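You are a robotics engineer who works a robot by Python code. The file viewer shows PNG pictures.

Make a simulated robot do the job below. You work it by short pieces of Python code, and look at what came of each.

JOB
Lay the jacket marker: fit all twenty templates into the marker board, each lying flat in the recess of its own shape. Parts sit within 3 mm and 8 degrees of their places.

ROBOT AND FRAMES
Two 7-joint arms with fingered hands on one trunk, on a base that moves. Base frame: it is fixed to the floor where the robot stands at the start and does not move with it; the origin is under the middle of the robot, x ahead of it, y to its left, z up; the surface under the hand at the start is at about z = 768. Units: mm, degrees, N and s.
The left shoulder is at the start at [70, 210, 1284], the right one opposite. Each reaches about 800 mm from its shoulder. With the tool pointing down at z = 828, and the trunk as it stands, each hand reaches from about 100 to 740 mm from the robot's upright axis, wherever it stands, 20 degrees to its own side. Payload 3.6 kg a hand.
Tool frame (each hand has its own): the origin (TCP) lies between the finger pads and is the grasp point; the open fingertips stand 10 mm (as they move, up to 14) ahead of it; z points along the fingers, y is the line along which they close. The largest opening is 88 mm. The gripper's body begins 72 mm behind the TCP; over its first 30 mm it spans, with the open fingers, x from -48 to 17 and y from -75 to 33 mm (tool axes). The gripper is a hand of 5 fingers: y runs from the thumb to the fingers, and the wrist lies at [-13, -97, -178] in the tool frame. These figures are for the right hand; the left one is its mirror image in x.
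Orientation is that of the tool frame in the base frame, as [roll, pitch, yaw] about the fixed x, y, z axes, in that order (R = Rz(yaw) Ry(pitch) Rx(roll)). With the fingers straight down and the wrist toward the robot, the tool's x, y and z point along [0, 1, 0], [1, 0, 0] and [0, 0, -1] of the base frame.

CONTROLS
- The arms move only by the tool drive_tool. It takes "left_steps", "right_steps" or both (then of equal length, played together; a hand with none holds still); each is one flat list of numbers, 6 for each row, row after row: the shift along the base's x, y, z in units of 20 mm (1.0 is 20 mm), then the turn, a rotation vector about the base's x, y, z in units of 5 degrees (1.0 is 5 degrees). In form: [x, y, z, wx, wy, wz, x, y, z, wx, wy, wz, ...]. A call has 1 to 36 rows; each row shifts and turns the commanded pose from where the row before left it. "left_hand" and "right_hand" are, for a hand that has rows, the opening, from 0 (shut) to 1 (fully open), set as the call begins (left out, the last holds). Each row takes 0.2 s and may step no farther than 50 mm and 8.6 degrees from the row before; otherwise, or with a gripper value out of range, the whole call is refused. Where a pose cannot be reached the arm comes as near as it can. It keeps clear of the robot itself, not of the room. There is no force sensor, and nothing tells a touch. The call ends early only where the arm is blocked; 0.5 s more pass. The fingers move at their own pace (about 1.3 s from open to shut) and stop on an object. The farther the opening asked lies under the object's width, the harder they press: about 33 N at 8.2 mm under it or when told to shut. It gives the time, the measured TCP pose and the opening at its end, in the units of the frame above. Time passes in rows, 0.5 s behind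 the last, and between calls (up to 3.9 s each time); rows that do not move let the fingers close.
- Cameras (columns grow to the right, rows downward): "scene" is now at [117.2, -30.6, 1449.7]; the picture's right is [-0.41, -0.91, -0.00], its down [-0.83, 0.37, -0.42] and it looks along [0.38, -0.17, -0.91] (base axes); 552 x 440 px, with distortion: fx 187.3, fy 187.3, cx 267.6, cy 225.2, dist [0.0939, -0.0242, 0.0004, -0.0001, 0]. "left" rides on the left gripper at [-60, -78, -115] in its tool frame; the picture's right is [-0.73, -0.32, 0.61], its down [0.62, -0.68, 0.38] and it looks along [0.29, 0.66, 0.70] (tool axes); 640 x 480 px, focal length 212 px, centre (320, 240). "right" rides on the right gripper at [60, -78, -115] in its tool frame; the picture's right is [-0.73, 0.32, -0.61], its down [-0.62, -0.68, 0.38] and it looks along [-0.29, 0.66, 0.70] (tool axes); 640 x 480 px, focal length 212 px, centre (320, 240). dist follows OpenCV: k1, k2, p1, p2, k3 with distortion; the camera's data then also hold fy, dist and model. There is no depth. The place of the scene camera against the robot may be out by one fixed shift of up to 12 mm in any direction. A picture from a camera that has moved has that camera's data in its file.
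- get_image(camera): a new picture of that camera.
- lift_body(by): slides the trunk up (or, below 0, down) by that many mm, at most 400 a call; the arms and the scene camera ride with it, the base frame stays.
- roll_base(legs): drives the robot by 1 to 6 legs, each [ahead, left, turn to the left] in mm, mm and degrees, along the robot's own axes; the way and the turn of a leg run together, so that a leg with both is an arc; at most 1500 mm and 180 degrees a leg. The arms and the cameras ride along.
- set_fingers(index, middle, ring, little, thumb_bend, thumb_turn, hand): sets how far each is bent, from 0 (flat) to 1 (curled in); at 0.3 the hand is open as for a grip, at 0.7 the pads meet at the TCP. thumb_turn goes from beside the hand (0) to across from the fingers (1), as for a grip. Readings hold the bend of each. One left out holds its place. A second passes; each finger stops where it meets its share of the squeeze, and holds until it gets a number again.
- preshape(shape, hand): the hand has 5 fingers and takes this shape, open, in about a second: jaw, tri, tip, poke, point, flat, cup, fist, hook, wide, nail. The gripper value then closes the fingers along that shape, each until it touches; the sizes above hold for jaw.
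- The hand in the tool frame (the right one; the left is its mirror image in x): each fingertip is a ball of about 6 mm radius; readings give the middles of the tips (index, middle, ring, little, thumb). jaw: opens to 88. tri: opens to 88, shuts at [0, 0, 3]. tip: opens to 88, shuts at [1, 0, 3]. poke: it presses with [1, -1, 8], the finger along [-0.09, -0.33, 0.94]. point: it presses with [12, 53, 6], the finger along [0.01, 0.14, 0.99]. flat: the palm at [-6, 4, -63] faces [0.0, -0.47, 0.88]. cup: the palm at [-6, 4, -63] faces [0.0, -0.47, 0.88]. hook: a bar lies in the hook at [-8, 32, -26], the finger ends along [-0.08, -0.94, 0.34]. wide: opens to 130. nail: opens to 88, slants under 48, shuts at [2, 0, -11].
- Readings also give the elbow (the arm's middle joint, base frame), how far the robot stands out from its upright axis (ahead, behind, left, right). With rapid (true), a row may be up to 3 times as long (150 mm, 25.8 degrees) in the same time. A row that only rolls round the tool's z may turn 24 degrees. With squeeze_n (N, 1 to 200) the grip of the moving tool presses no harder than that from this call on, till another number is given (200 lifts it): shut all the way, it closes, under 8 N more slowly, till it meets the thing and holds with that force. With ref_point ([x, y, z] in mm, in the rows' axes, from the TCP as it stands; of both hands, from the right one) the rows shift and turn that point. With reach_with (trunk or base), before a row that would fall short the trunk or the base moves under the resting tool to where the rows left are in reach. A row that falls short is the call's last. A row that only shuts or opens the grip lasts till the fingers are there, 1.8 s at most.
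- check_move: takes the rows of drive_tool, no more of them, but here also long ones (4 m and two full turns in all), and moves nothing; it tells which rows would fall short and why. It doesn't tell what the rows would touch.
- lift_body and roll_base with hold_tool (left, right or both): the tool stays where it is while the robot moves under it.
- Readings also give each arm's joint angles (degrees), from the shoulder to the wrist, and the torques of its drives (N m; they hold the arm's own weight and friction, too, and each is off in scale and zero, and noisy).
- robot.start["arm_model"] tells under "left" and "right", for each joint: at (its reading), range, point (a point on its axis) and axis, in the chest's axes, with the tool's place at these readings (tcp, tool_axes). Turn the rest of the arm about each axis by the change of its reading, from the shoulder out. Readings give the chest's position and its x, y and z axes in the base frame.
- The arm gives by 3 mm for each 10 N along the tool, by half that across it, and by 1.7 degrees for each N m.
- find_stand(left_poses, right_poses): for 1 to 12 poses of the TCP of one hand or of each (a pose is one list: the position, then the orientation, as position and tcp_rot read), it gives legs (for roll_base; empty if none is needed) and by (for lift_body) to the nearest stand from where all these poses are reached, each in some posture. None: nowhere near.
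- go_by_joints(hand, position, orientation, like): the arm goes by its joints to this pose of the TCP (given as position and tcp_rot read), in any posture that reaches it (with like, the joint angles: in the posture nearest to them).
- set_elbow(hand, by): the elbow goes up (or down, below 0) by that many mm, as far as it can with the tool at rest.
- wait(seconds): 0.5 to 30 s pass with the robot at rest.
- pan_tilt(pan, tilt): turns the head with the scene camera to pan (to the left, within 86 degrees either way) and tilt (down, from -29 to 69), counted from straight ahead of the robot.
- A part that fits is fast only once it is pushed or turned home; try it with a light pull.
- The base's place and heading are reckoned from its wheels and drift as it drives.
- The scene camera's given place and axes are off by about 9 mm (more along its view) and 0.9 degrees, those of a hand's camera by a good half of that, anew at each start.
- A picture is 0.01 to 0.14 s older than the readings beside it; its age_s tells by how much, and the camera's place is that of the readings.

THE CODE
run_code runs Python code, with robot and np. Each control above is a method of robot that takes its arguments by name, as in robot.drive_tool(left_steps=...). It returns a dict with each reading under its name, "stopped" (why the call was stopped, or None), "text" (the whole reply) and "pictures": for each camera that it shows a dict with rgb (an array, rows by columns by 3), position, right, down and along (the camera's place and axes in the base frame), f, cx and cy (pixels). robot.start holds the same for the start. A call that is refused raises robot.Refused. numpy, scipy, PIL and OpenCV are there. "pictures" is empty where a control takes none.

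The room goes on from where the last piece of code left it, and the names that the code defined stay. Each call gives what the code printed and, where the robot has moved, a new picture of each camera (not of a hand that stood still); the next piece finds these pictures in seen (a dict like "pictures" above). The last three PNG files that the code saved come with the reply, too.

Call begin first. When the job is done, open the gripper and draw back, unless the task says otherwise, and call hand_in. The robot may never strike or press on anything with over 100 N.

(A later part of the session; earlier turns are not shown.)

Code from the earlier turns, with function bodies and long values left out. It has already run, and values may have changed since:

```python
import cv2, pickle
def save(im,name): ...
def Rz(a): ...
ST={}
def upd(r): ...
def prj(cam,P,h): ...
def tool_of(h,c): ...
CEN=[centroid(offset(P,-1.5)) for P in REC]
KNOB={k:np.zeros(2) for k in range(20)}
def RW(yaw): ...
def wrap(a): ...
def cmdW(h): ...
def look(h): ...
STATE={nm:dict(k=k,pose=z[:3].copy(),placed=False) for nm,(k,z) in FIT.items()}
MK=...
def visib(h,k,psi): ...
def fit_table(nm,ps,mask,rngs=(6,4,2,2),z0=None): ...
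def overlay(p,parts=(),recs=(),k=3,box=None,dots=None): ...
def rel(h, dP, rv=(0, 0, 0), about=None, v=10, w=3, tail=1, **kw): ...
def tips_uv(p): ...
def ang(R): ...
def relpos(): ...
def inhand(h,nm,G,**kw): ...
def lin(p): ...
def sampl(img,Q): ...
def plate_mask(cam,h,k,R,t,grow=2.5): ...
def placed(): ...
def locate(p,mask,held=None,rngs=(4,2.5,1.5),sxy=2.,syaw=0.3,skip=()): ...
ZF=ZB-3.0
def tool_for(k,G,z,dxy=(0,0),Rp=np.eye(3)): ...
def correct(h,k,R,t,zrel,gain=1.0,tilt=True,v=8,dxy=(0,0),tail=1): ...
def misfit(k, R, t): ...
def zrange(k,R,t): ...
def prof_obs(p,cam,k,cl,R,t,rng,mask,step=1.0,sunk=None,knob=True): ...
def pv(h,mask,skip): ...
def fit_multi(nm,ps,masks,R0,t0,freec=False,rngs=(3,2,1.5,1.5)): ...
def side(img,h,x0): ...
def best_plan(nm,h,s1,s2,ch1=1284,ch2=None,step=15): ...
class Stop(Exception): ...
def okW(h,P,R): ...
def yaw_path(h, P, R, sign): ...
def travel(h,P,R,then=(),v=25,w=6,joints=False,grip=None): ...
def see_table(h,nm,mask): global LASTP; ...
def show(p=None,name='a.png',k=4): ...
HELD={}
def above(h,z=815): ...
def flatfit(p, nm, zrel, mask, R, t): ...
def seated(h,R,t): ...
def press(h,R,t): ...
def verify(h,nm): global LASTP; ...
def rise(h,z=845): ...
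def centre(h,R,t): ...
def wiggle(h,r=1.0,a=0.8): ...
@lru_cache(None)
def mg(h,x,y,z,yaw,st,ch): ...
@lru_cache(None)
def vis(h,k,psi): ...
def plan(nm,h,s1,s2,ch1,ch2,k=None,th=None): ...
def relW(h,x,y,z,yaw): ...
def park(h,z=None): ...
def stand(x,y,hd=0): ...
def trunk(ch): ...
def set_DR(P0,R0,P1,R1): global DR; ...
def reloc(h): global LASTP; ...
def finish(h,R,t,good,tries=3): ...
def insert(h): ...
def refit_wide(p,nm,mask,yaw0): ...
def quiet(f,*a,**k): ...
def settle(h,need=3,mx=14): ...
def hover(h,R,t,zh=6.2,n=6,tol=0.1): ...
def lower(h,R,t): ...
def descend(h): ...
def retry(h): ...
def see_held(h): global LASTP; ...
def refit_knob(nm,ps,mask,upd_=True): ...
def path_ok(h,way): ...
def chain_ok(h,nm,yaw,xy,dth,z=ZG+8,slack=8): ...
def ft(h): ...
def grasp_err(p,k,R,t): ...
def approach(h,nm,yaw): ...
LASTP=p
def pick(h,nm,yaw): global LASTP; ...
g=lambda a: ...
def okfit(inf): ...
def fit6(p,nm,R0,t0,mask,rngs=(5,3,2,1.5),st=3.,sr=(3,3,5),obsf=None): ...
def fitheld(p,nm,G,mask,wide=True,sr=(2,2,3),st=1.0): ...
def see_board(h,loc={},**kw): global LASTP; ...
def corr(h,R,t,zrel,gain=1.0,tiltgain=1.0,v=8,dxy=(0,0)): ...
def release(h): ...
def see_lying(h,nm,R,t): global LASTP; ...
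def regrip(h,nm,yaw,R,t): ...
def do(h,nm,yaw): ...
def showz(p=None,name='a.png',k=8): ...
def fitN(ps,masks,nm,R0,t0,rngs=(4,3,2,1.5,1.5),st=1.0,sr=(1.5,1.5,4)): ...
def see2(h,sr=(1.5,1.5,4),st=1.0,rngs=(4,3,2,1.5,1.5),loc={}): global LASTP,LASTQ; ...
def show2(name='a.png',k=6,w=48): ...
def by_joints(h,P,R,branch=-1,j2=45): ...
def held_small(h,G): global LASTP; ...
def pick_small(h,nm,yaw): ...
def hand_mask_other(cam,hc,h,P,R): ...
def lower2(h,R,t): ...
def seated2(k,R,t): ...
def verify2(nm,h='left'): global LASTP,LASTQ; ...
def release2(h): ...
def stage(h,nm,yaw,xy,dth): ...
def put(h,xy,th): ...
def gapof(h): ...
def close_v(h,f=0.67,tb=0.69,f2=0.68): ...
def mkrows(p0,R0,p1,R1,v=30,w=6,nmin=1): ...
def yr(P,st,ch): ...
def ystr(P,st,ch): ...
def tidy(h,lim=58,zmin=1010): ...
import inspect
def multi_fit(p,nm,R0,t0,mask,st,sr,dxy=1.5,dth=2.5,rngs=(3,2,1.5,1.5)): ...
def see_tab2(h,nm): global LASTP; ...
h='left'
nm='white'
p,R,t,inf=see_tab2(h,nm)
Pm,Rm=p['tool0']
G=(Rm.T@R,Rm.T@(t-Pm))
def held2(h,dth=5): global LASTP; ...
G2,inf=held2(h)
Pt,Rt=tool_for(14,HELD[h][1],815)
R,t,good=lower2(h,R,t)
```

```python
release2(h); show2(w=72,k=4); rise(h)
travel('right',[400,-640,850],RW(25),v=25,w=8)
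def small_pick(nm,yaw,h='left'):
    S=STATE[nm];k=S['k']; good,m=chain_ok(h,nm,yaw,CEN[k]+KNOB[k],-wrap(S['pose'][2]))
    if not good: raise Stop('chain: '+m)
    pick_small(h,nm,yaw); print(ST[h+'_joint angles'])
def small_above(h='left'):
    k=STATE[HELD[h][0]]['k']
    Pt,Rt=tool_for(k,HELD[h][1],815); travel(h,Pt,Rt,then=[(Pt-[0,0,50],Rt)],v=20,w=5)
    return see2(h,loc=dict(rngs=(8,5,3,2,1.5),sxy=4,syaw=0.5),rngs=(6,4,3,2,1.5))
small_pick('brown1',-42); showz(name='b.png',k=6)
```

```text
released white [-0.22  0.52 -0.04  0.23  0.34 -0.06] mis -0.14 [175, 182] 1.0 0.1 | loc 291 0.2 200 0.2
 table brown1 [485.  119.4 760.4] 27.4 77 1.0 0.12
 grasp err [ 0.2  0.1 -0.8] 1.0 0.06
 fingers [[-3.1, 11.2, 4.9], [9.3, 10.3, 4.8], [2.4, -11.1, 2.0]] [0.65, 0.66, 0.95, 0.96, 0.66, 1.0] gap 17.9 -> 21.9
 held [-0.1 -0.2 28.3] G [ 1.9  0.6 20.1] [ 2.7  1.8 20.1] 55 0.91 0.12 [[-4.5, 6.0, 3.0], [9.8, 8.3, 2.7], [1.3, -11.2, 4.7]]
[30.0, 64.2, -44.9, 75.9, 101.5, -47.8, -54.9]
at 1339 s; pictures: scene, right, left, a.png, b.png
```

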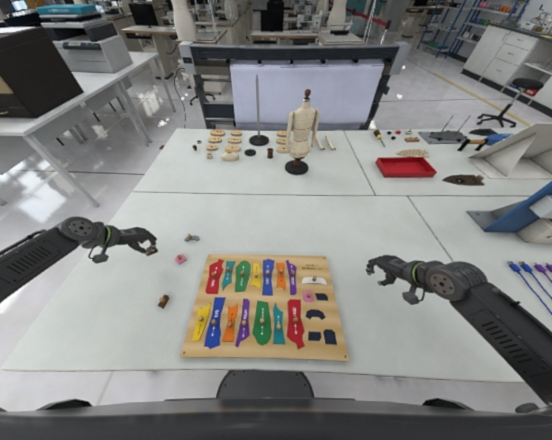

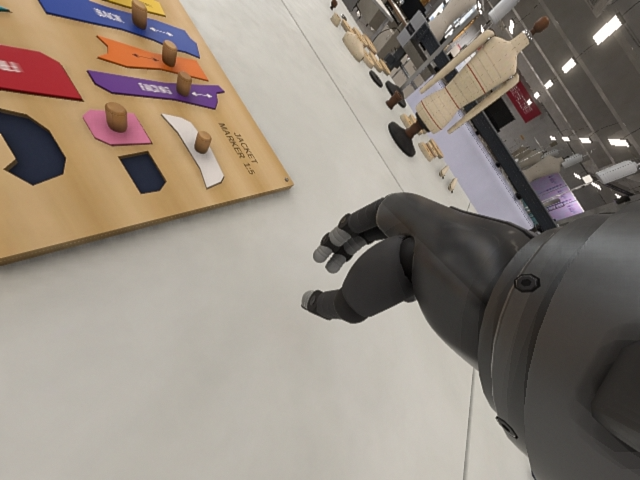

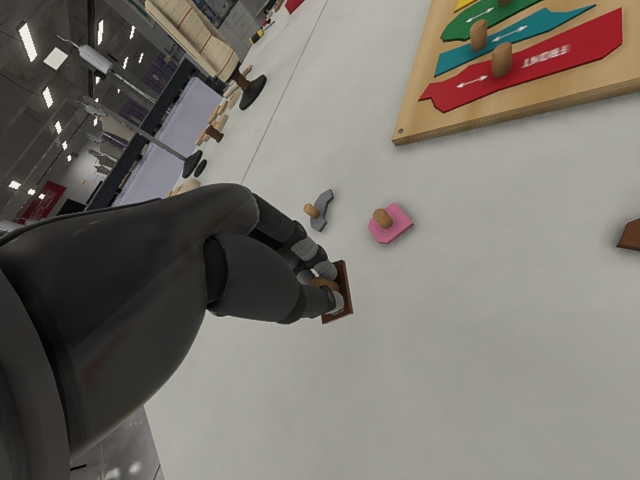

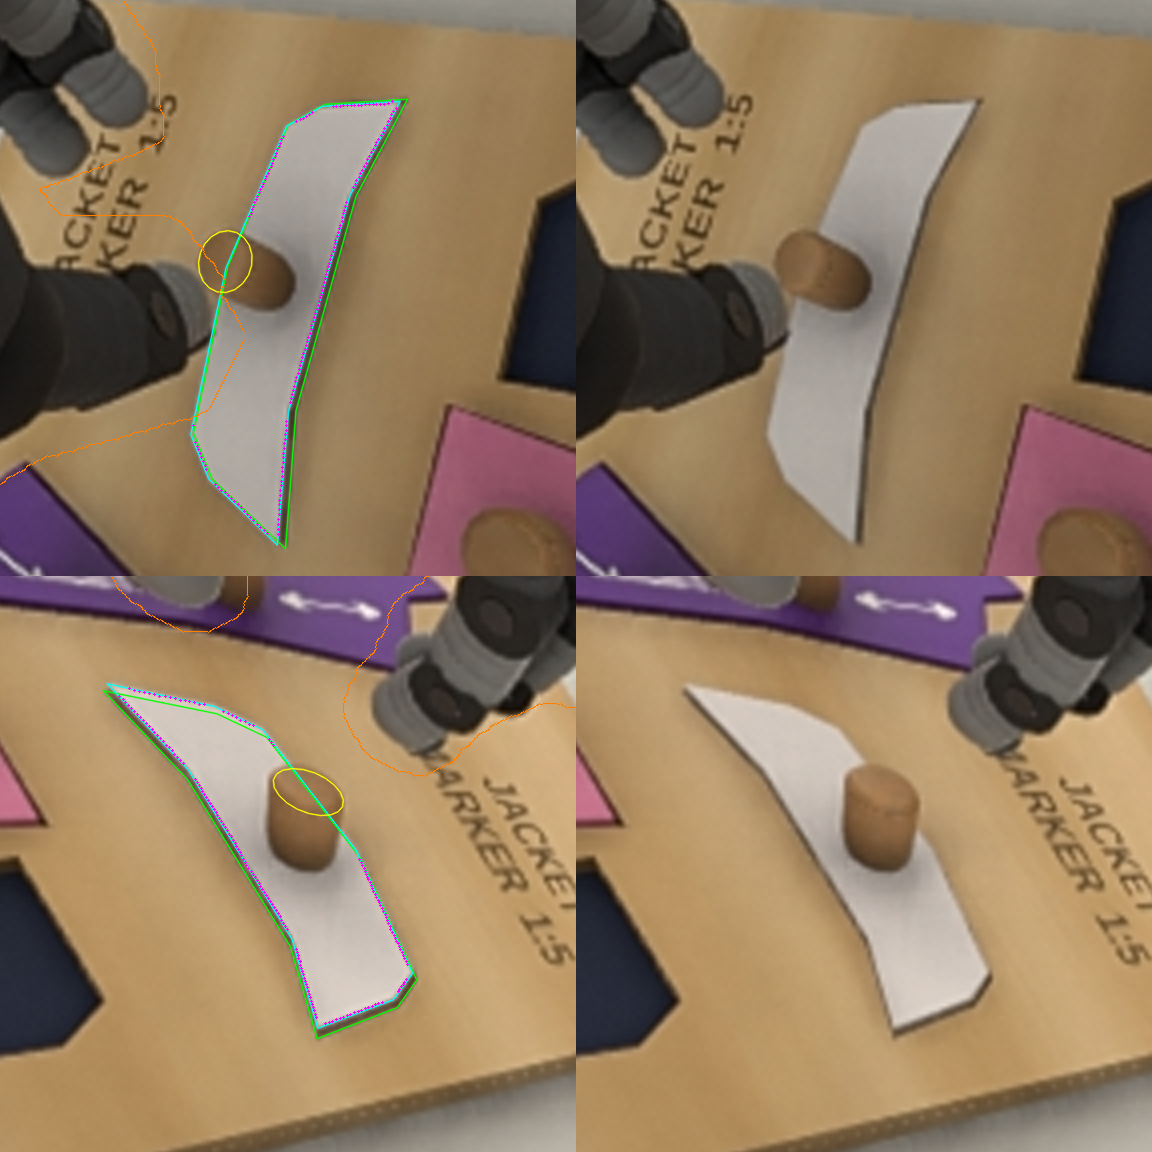

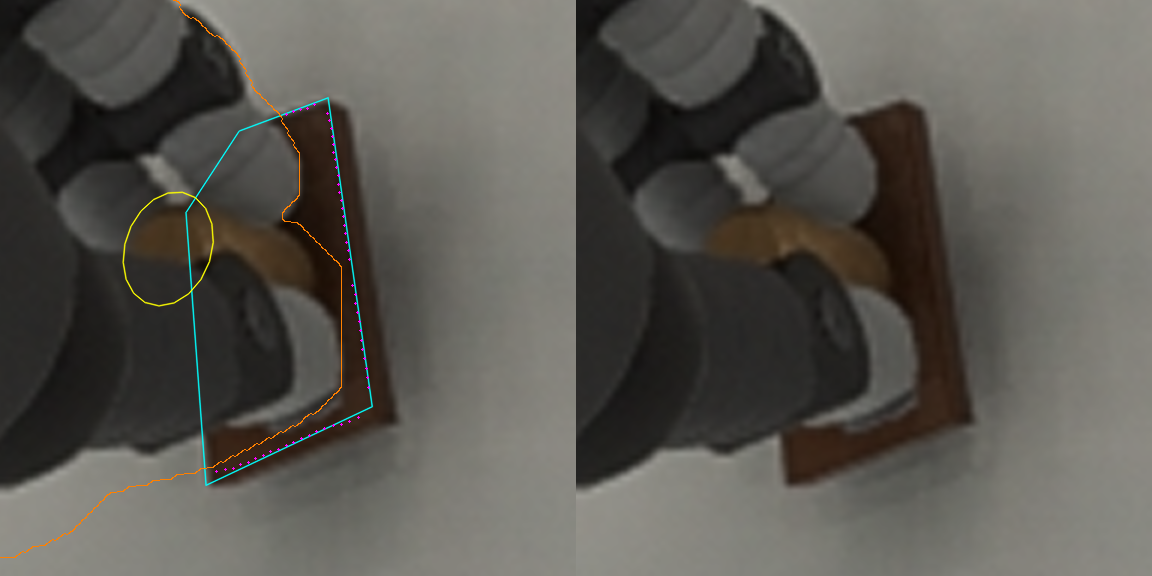

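```python
try:
    R,t,err=small_above()
finally: show2()
```

```text
err [-1.4  0.  48.  -2.1 -0.5 -1.5] mis 1.35 z [47.3 48.8] | loc 370 0.18 157 0.11 | part [52, 18] 0.57 0.9 0.19 [0.19 0.07 0.19 0.69 0.8  0.55] G [ 2.8  1.1 18.7]
at 1347 s; pictures: scene, left, a.png
```

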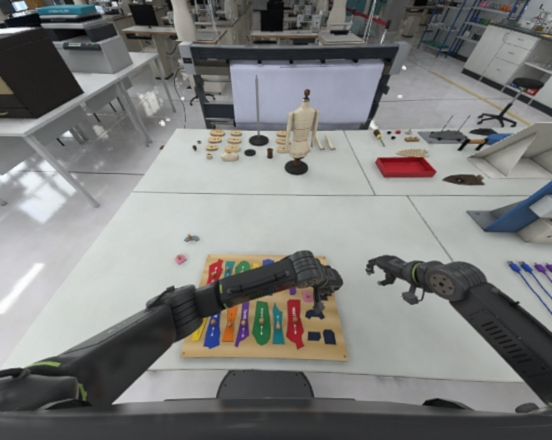

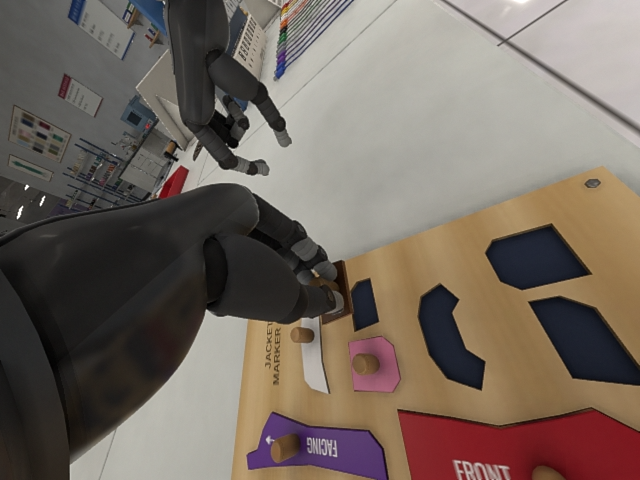

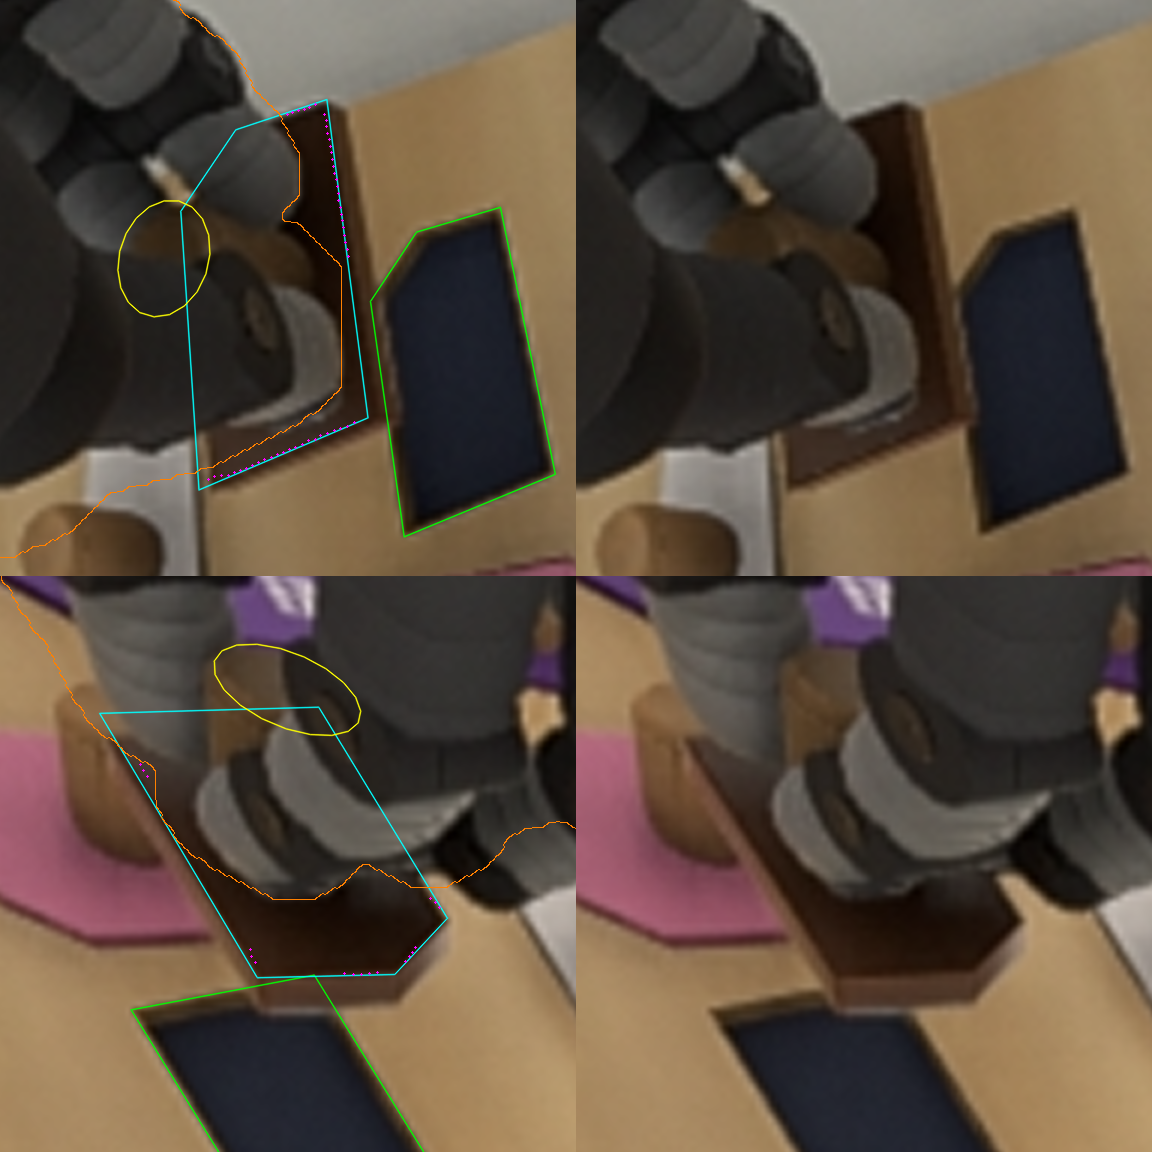

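```python
src=inspect.getsource(prof_obs).replace("H=H+2.0*(v","H=H+PW*(v").replace("okk&=qual>0.4","okk&=qual>QM")
PW=2.0;QM=0.4; exec(src); SRC_prof=src
p,q=LASTP,LASTQ; k,R0,t0,_=p['fit']
for PW,QM in[(2.0,0.4),(0.1,0.4),(0.01,0.4),(0.01,0.2)]:
    R,t,inf=fitN([p,q],[p['m'],q['m']],'brown1',R0,t0,rngs=(4,3,2,1.5,1.5),st=2,sr=(4,4,4))
    print(PW,QM,np.r_[t-np.r_[CEN[k],ZF],ang(R)].round(1),inf['ns'],inf['fr'],inf['inl'],inf['e'],inf['sd'])
show2()
```

```text
2.0 0.4 [-0.7 -0.1 48.2 -3.1 -9.1  0.5] [53, 26] 0.57 0.85 0.16 [0.31 0.08 0.24 0.91 1.85 0.61]
0.1 0.4 [-1.1 -0.4 47.3 -5.9 -8.3  0.3] [68, 27] 0.65 0.91 0.18 [0.26 0.1  0.31 1.05 1.62 0.51]
0.01 0.4 [-1.  -0.7 46.4 -8.6 -6.  -0.8] [70, 37] 0.77 0.93 0.21 [0.27 0.1  0.41 1.17 1.24 0.53]
0.01 0.2 [-0.7 -0.8 46.6 -8.3 -7.3 -0.9] [70, 48] 0.89 0.97 0.24 [0.25 0.09 0.37 1.08 1.3  0.44]
at 1347 s; pictures: a.png
```

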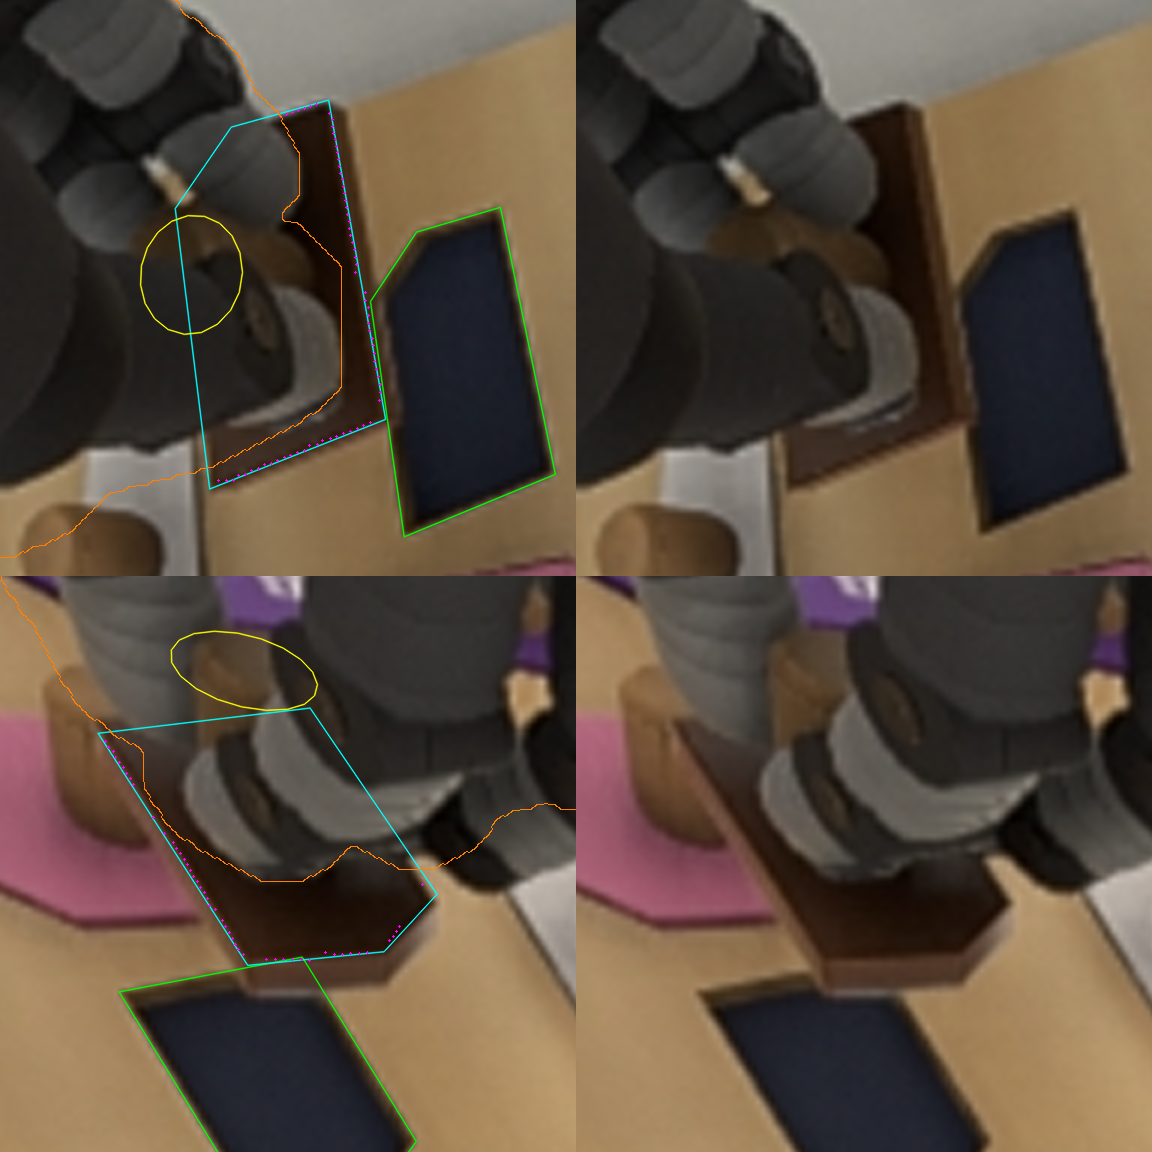

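```python
def pair(h='left',loc=dict(rngs=(8,5,3,2,1.5),sxy=4,syaw=0.5)):
    nm,G=HELD[h]; k=STATE[nm]['k']; oh='right'
    p=look(h); Pm,Rm=p['tool0']; li=locate(p,MK[h,'shut'],(k,Rm@G[0],Pm+Rm@G[1]),**loc); Pm,Rm=tool_of(h,p['c']); R0,t0=Rm@G[0],Pm+Rm@G[1]
    q=look(oh); m2=MK[oh,'open']|hand_mask_other(q['c'],oh,h,Pm,Rm); l2=locate(q,cv2.dilate(m2,np.ones((7,7))),(k,R0,t0),**loc); q['m']=MK[oh,'open']|hand_mask_other(q['c'],oh,h,Pm,Rm); p['m']=MK[h,'shut']
    p['T']=q['T']=(Pm,Rm); print(' loc',li['n'],li['e'],l2['n'],l2['e']); return p,q
def toref(p,Tr):
    Pm,Rm=p['T']; M=Tr[1]@Rm.T; o=dict(p); o['c']=(M@p['c'][0],Tr[0]+M@(p['c'][1]-Pm)); return o
def showN(ps,name='a.png',k=5,w=40):
    rows=[]
    for p in ps:
        kk,R,t,inf=p['fit']; c=np.clip(prj(p['c'],t+[0,0,8],p['cam']).round().astype(int),w,[640-w,480-w]); box=(c[0]-w,c[1]-w,c[0]+w,c[1]+w)
        rows.append(np.vstack([overlay(p,[(kk,R,t)],[],k=k,box=box,dots=inf.get('q')),overlay(p,k=k,box=box)]))
    save(np.hstack(rows),name)
P0,R0_=cmdW('left'); p0,q0=pair(); VS=[p0,q0]
for dz,dy in[(25,40),(25,70)]:
    travel('left',P0+[0,0,dz],Rz(np.radians(dy))@R0_,v=15,w=4); p,q=pair(); VS.append(q)
Tr=p0['T']; vs=[toref(v,Tr) for v in VS]; G=HELD['left'][1]
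PW,QM=0.01,0.2
R,t,inf=fitN(vs,[v['m'] for v in vs],'brown1',Tr[1]@G[0],Tr[0]+Tr[1]@G[1],rngs=(5,4,3,2,1.5,1.5),st=2,sr=(5,5,4))
print(np.r_[t-np.r_[CEN[16],ZF],ang(R)].round(1),inf['ns'],inf['fr'],inf['inl'],inf['e'],inf['sd']); showN(vs)
```

```text
loc 366 0.17 159 0.14
 loc 499 0.17 228 0.15
 loc 611 0.2 220 0.14
[-1.  -0.4 47.1 -5.9 -5.1 -0.4] [70, 44, 64, 63] 0.89 0.96 0.21 [0.12 0.04 0.11 0.22 0.67 0.21]
at 1352 s; pictures: scene, left, a.png
```

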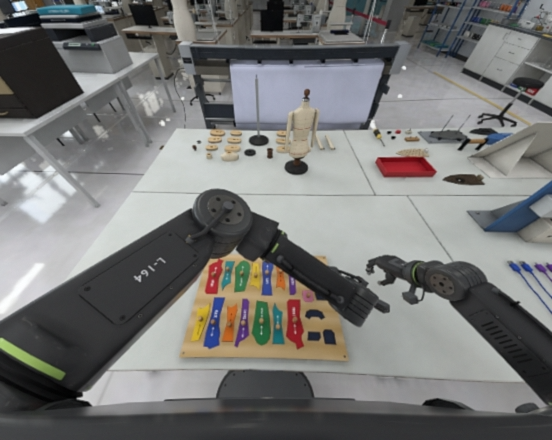

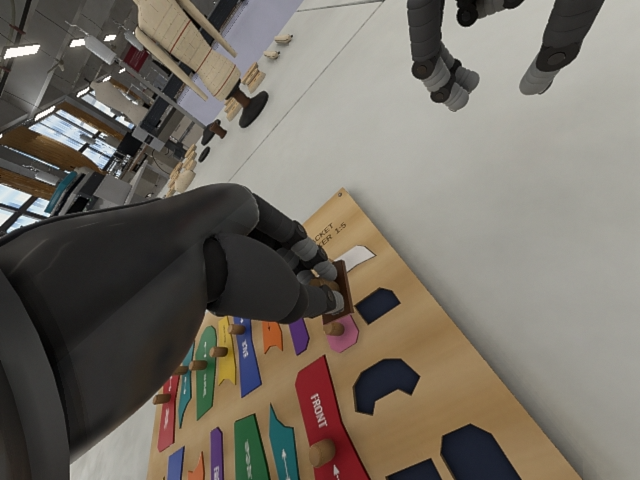

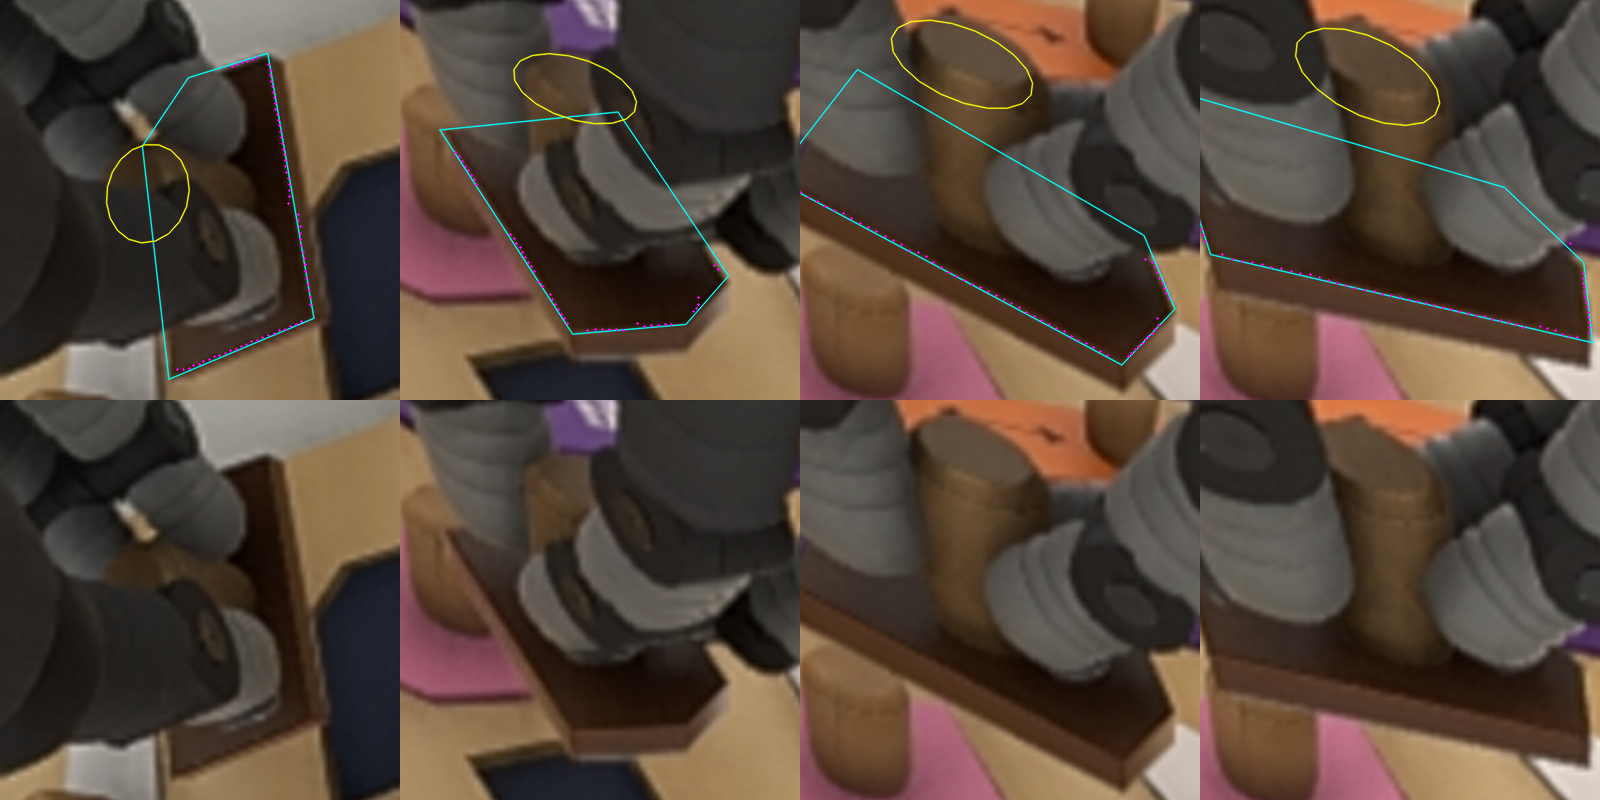

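```python
HELD['left']=('brown1',(Tr[1].T@R,Tr[1].T@(t-Tr[0])))
travel('left',P0+[0,0,15],R0_,v=15,w=4); print(ST['left_joint angles'])
travel('right',[315,-635,845],RW(0),v=20,w=6); print(ST['right_joint angles'],ST['right_elbow'])
k=16; Pt,Rt=tool_for(k,HELD['left'][1],805); travel('left',Pt,Rt,then=[(Pt-[0,0,40],Rt)],v=12,w=3)
R,t,err=see2('left',loc=dict(rngs=(8,5,3,2,1.5),sxy=4,syaw=0.5),sr=(1,1,3)); show2()
```

```text
[74.2, -0.8, -111.7, 93.4, 46.2, -39.9, 44.0]
[-43.1, 35.0, 18.7, 134.1, 28.1, -56.8, 16.5] [-302.3, -637.9, 1031.8]
 err [-0.3 -1.5 38.  -0.3  0.7  1.1] mis 1.03 z [37.7 38.3] | loc 374 0.18 231 0.18 | part [72, 59] 0.95 0.98 0.22 [0.14 0.07 0.17 0.43 0.8  0.3 ] G [ 2.3  1.3 19.2]
at 1361 s; pictures: scene, right, left, a.png
```

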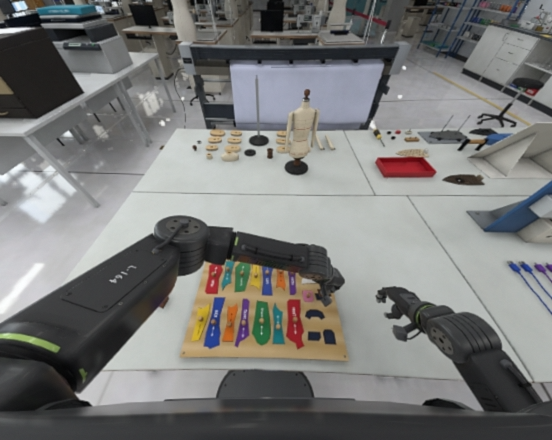

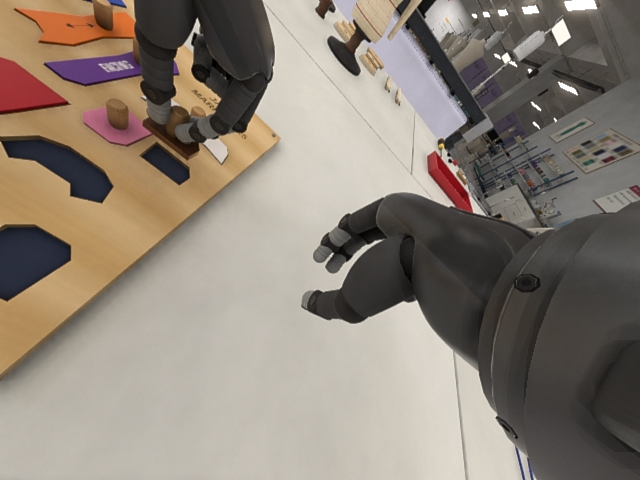

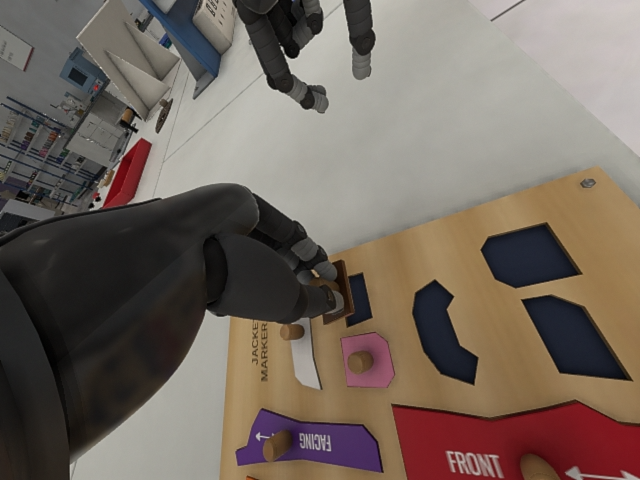

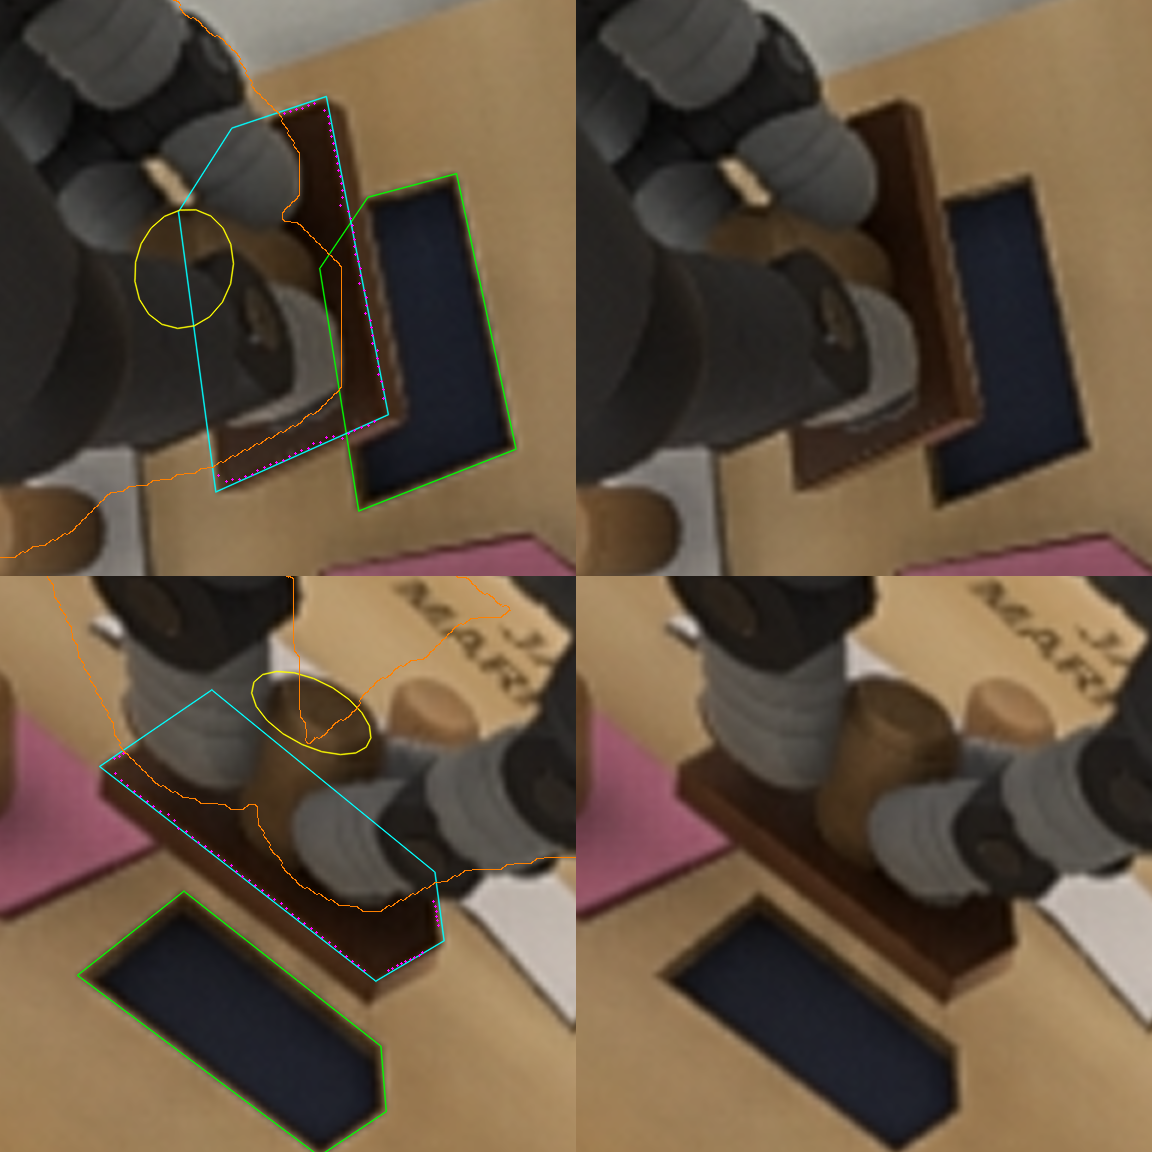

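```python
try:
    R,t,good=lower2('left',R,t); print(good)
finally: show2()
```

```text
err [ 0.4 -1.2 27.3 -0.8  1.3 -0.6] mis 0.6 z [26.7 27.8] | loc 342 0.16 219 0.18 | part [73, 53] 0.91 0.96 0.25 [0.16 0.08 0.19 0.44 0.98 0.32] G [ 2.3  1.3 19.4]
 err [-0.5  2.1 11.9  1.4  0.6  0.4] mis 1.69 z [11.4 12.5] | loc 311 0.18 193 0.18 | part [72, 54] 0.89 0.94 0.16 [0.18 0.1  0.26 0.73 0.88 0.41] G [ 2.1  1.3 19.6]
 err [0.3 1.1 5.8 0.3 2.  0. ] mis 0.41 z [5.3 6.3] | loc 289 0.18 172 0.19 | part [66, 52] 0.86 0.97 0.21 [0.14 0.09 0.21 0.59 0.71 0.37] G [ 2.3  1.2 19.8]
 err [-0.5 -0.8  6.2 -0.3  1.1  0.4] mis 0.28 z [5.8 6.6] | loc 284 0.18 168 0.18 | part [62, 55] 0.86 0.97 0.17 [0.15 0.08 0.21 0.61 0.75 0.41] G [ 2.4  1.3 20. ]
 err [ 0.2 -0.   6.  -0.3  1.1 -0.1] mis -0.41 z [5.7 6.3] | loc 282 0.18 170 0.18 | part [68, 52] 0.89 0.97 0.14 [0.15 0.08 0.21 0.58 0.78 0.38] G [ 2.2  1.2 19.9]
 err [-0.6  0.   0.4  4.6  2.4  0.7] mis 0.12 z [-1.4  2.2] | loc 280 0.19 162 0.19 | part [64, 43] 0.68 0.85 0.33 [0.2  0.11 0.24 0.69 1.43 0.49] G [ 1.3  1.1 19.7]
False
at 1366 s; pictures: scene, left, a.png
```

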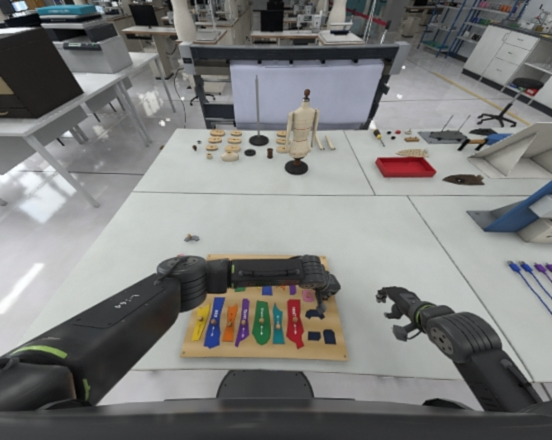

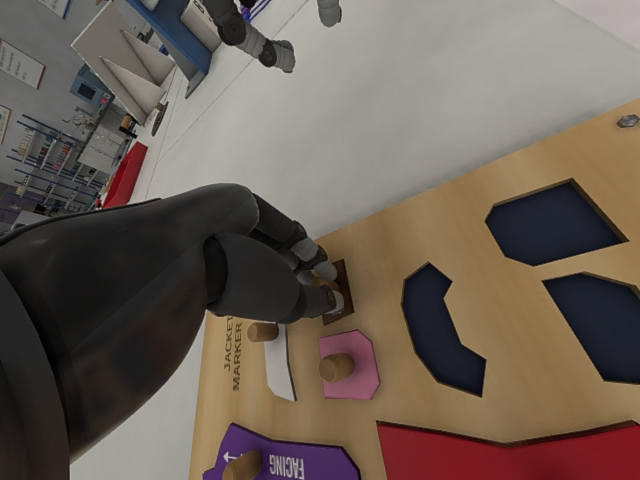

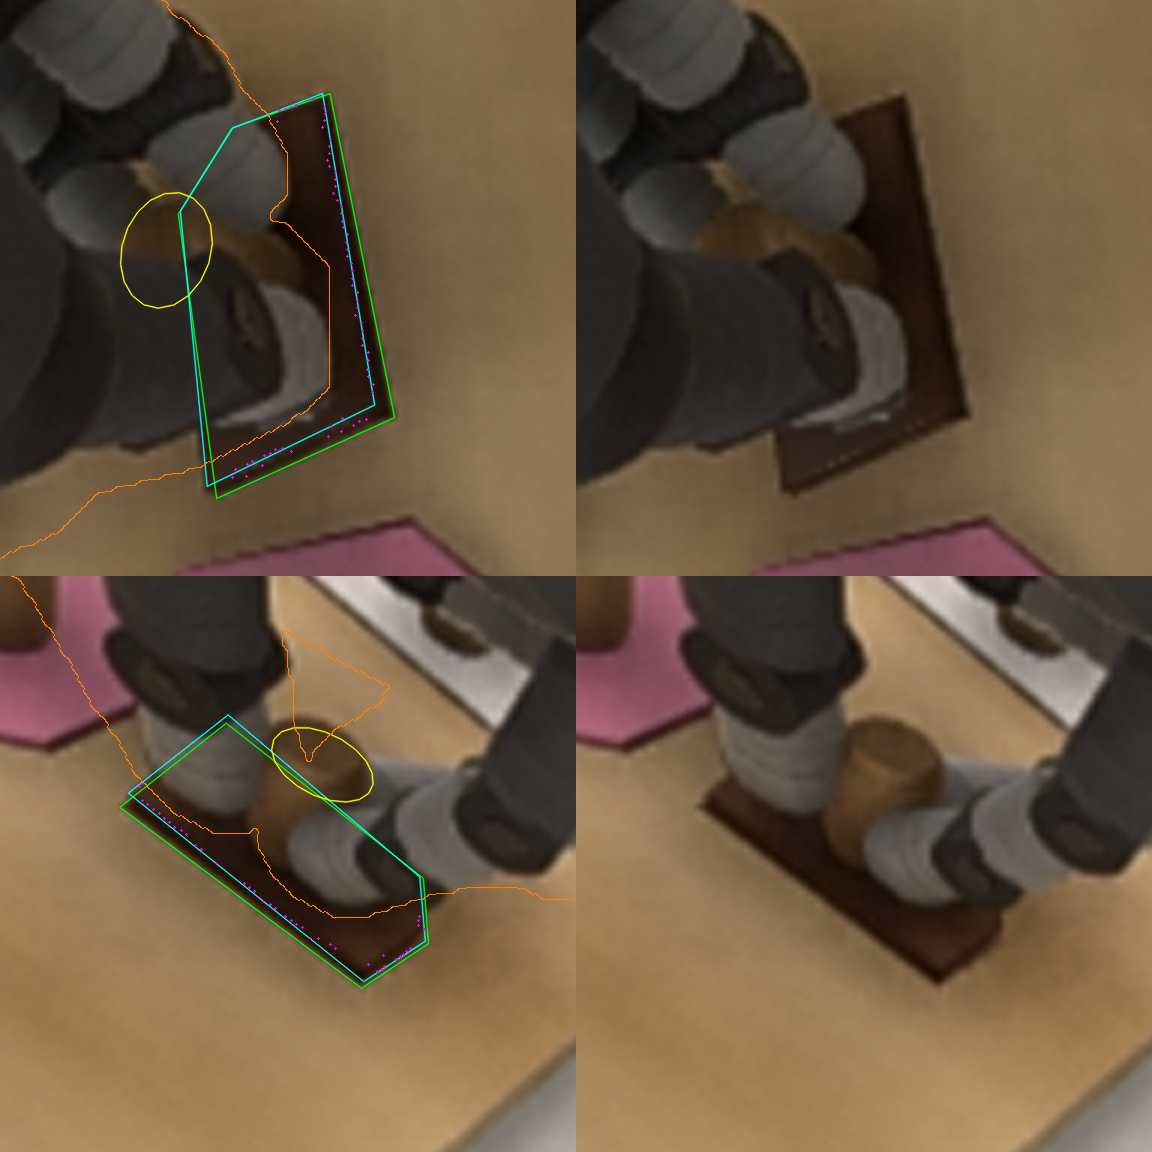

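```python
PW,QM=2.0,0.3
p,q=LASTP,LASTQ
for z0 in(0,2.5):
    R,t,inf=fitN([p,q],[p['m'],q['m']],'brown1',np.eye(3),np.r_[CEN[16],ZF+z0],rngs=(3,2,1.5,1.5),st=2,sr=(3,3,3))
    print(np.r_[t-np.r_[CEN[16],ZF],ang(R)].round(1),misfit(16,R,t),inf['ns'],inf['fr'],inf['inl'],inf['e'],inf['sd'])
show2()
```

```text
[-0.   0.6 -0.7  3.3 -1.9 -0.9] 0.09353205473434212 [56, 36] 0.44 0.64 0.46 [0.23 0.12 0.29 0.79 1.22 0.46]
[-0.6  0.2  0.1 -0.6  1.9 -0.6] 0.14816704779399248 [67, 44] 0.66 0.79 0.44 [0.28 0.11 0.32 0.67 1.8  0.44]
at 1366 s; pictures: a.png
```

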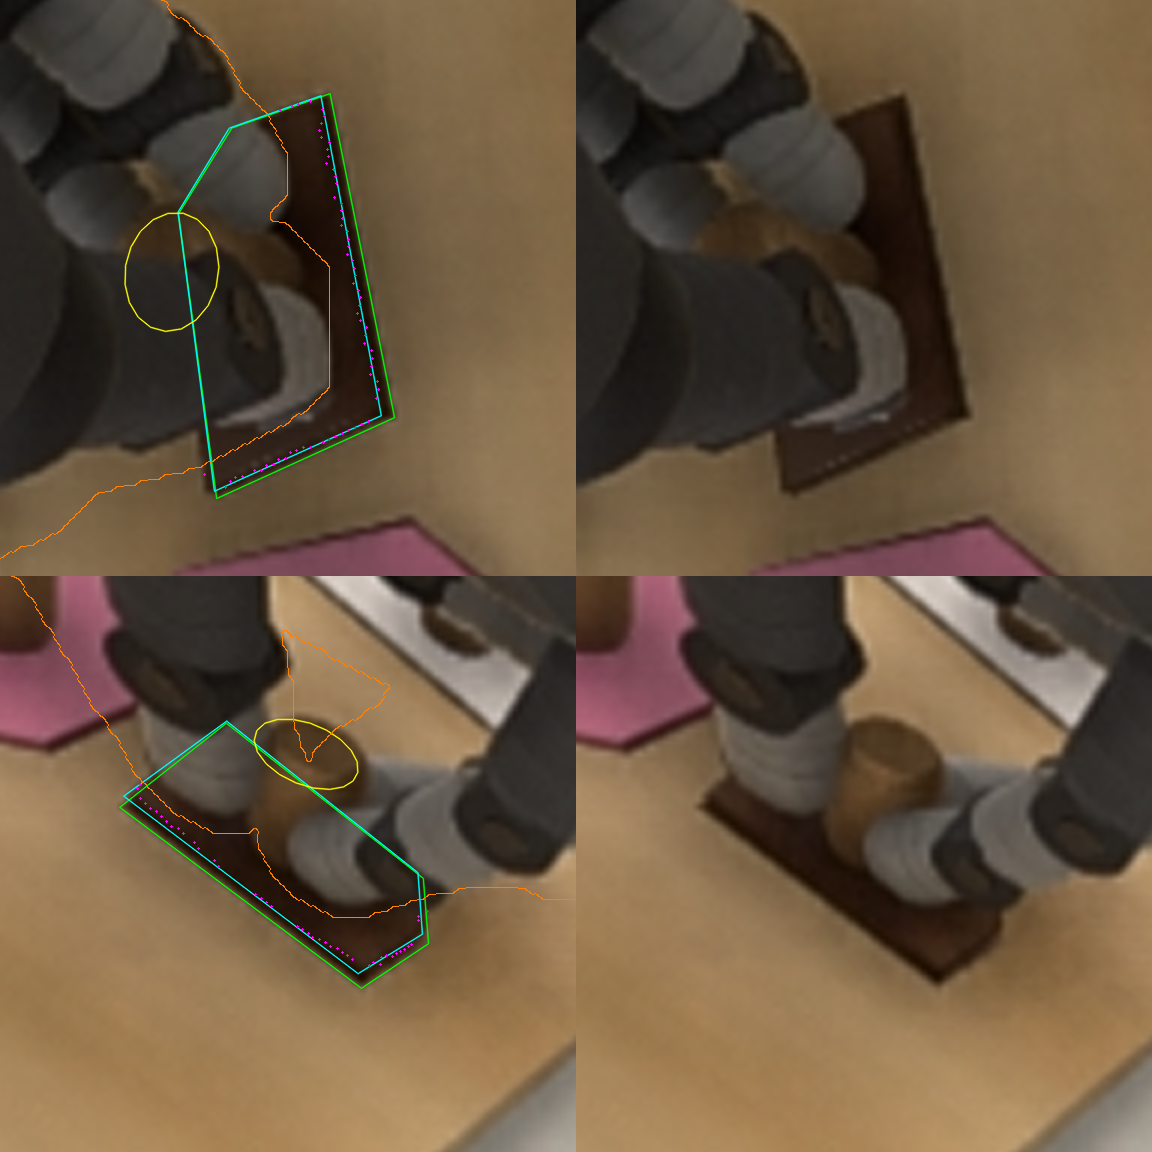

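```python
print(LASTP['tool'][0][2]-ZF); release2('left'); show2()
```

```text
20.063132237060586
 released brown1 [ 0.92  0.6  -0.07 -0.43 -0.61 -0.26] mis 0.4 [79, 91] 0.97 0.16 | loc 358 0.2 241 0.15
at 1370 s; pictures: scene, left, a.png
```

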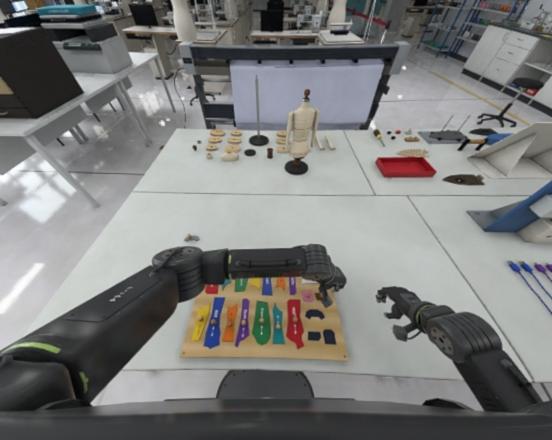

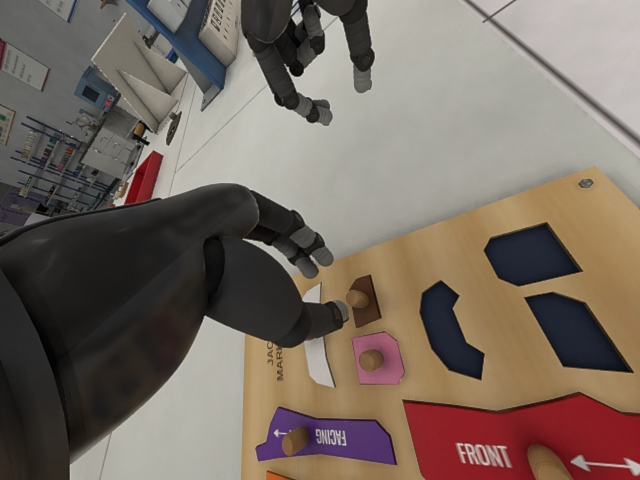

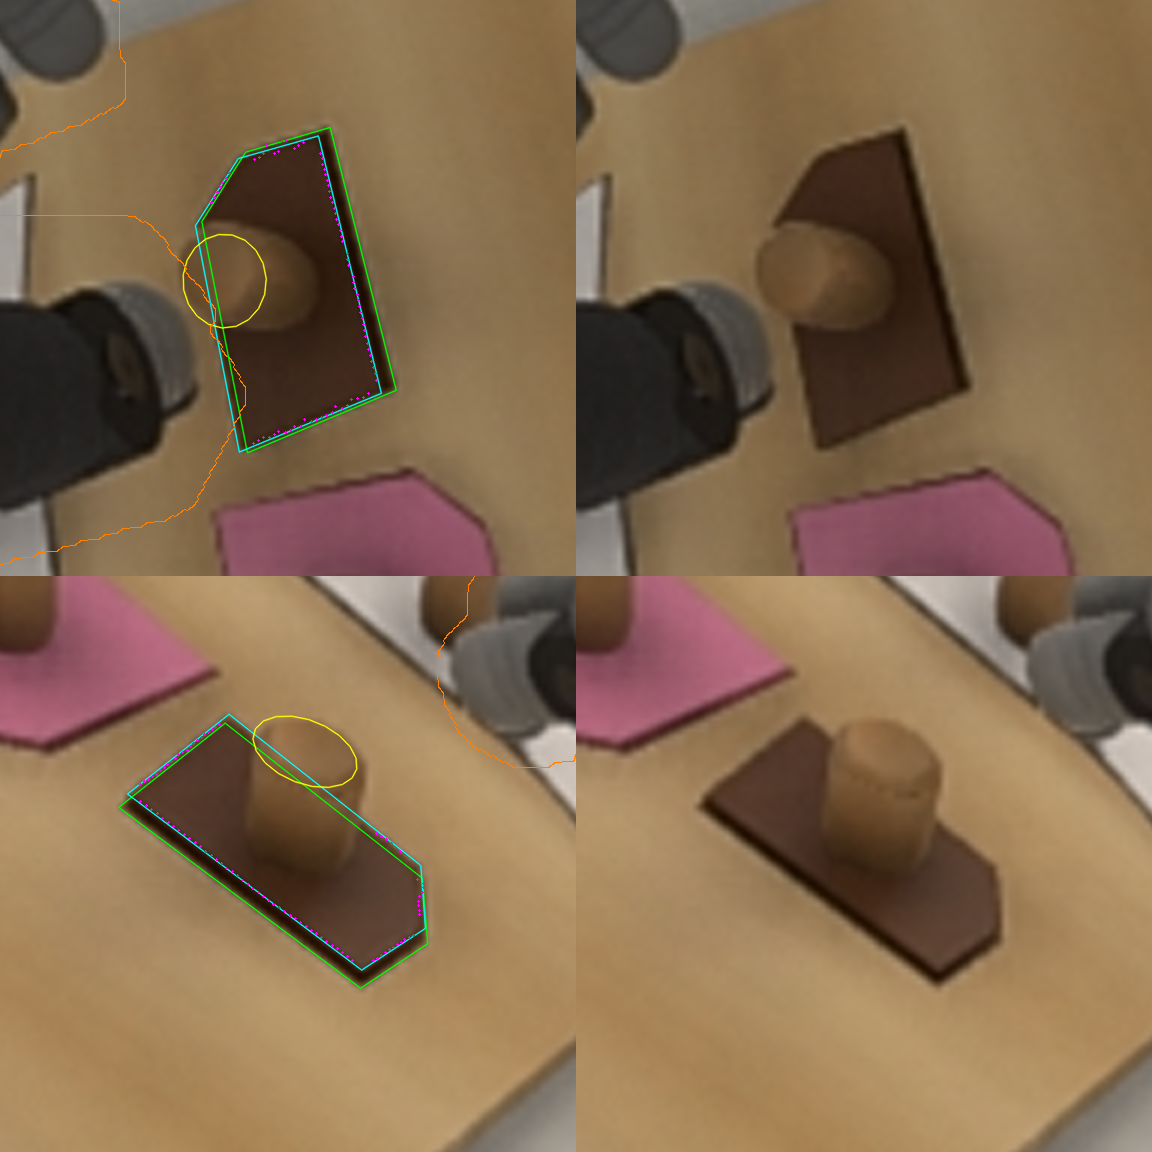

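```python
PW,QM=2.0,0.4
rise('left'); travel('right',[315,-625,845],RW(14),v=20,w=6)
travel('left',[450,-120,870],RW(-50),v=30,w=8); tidy('left')
small_pick('grey',-37); showz(name='b.png',k=6)
```

```text
posture [34.7, 54.8, -55.5, 110.3, 62.1, -50.3, -6.5] 1079
 table grey [589.6  24.2 760.8] 4.8 104 1.0 0.19
 grasp err [-0.   0.1  1. ] 0.98 0.12
 fingers [[-4.9, 9.2, 4.1], [8.8, 10.6, 4.2], [2.3, -8.9, 2.0]] [0.66, 0.65, 0.95, 0.96, 0.7, 1.0] gap 19.8 -> 18.8
 held [-0.6 -0.5 -0.7] G [-5.9  3.6 18.3] [-5.   4.3 17.8] 65 0.89 0.18 [[-4.5, 8.8, 3.4], [9.2, 8.7, 3.0], [0.9, -9.8, 2.9]]
[45.6, 43.7, -50.0, 61.3, 83.6, -49.6, -40.1]
at 1392 s; pictures: scene, right, left, b.png
```

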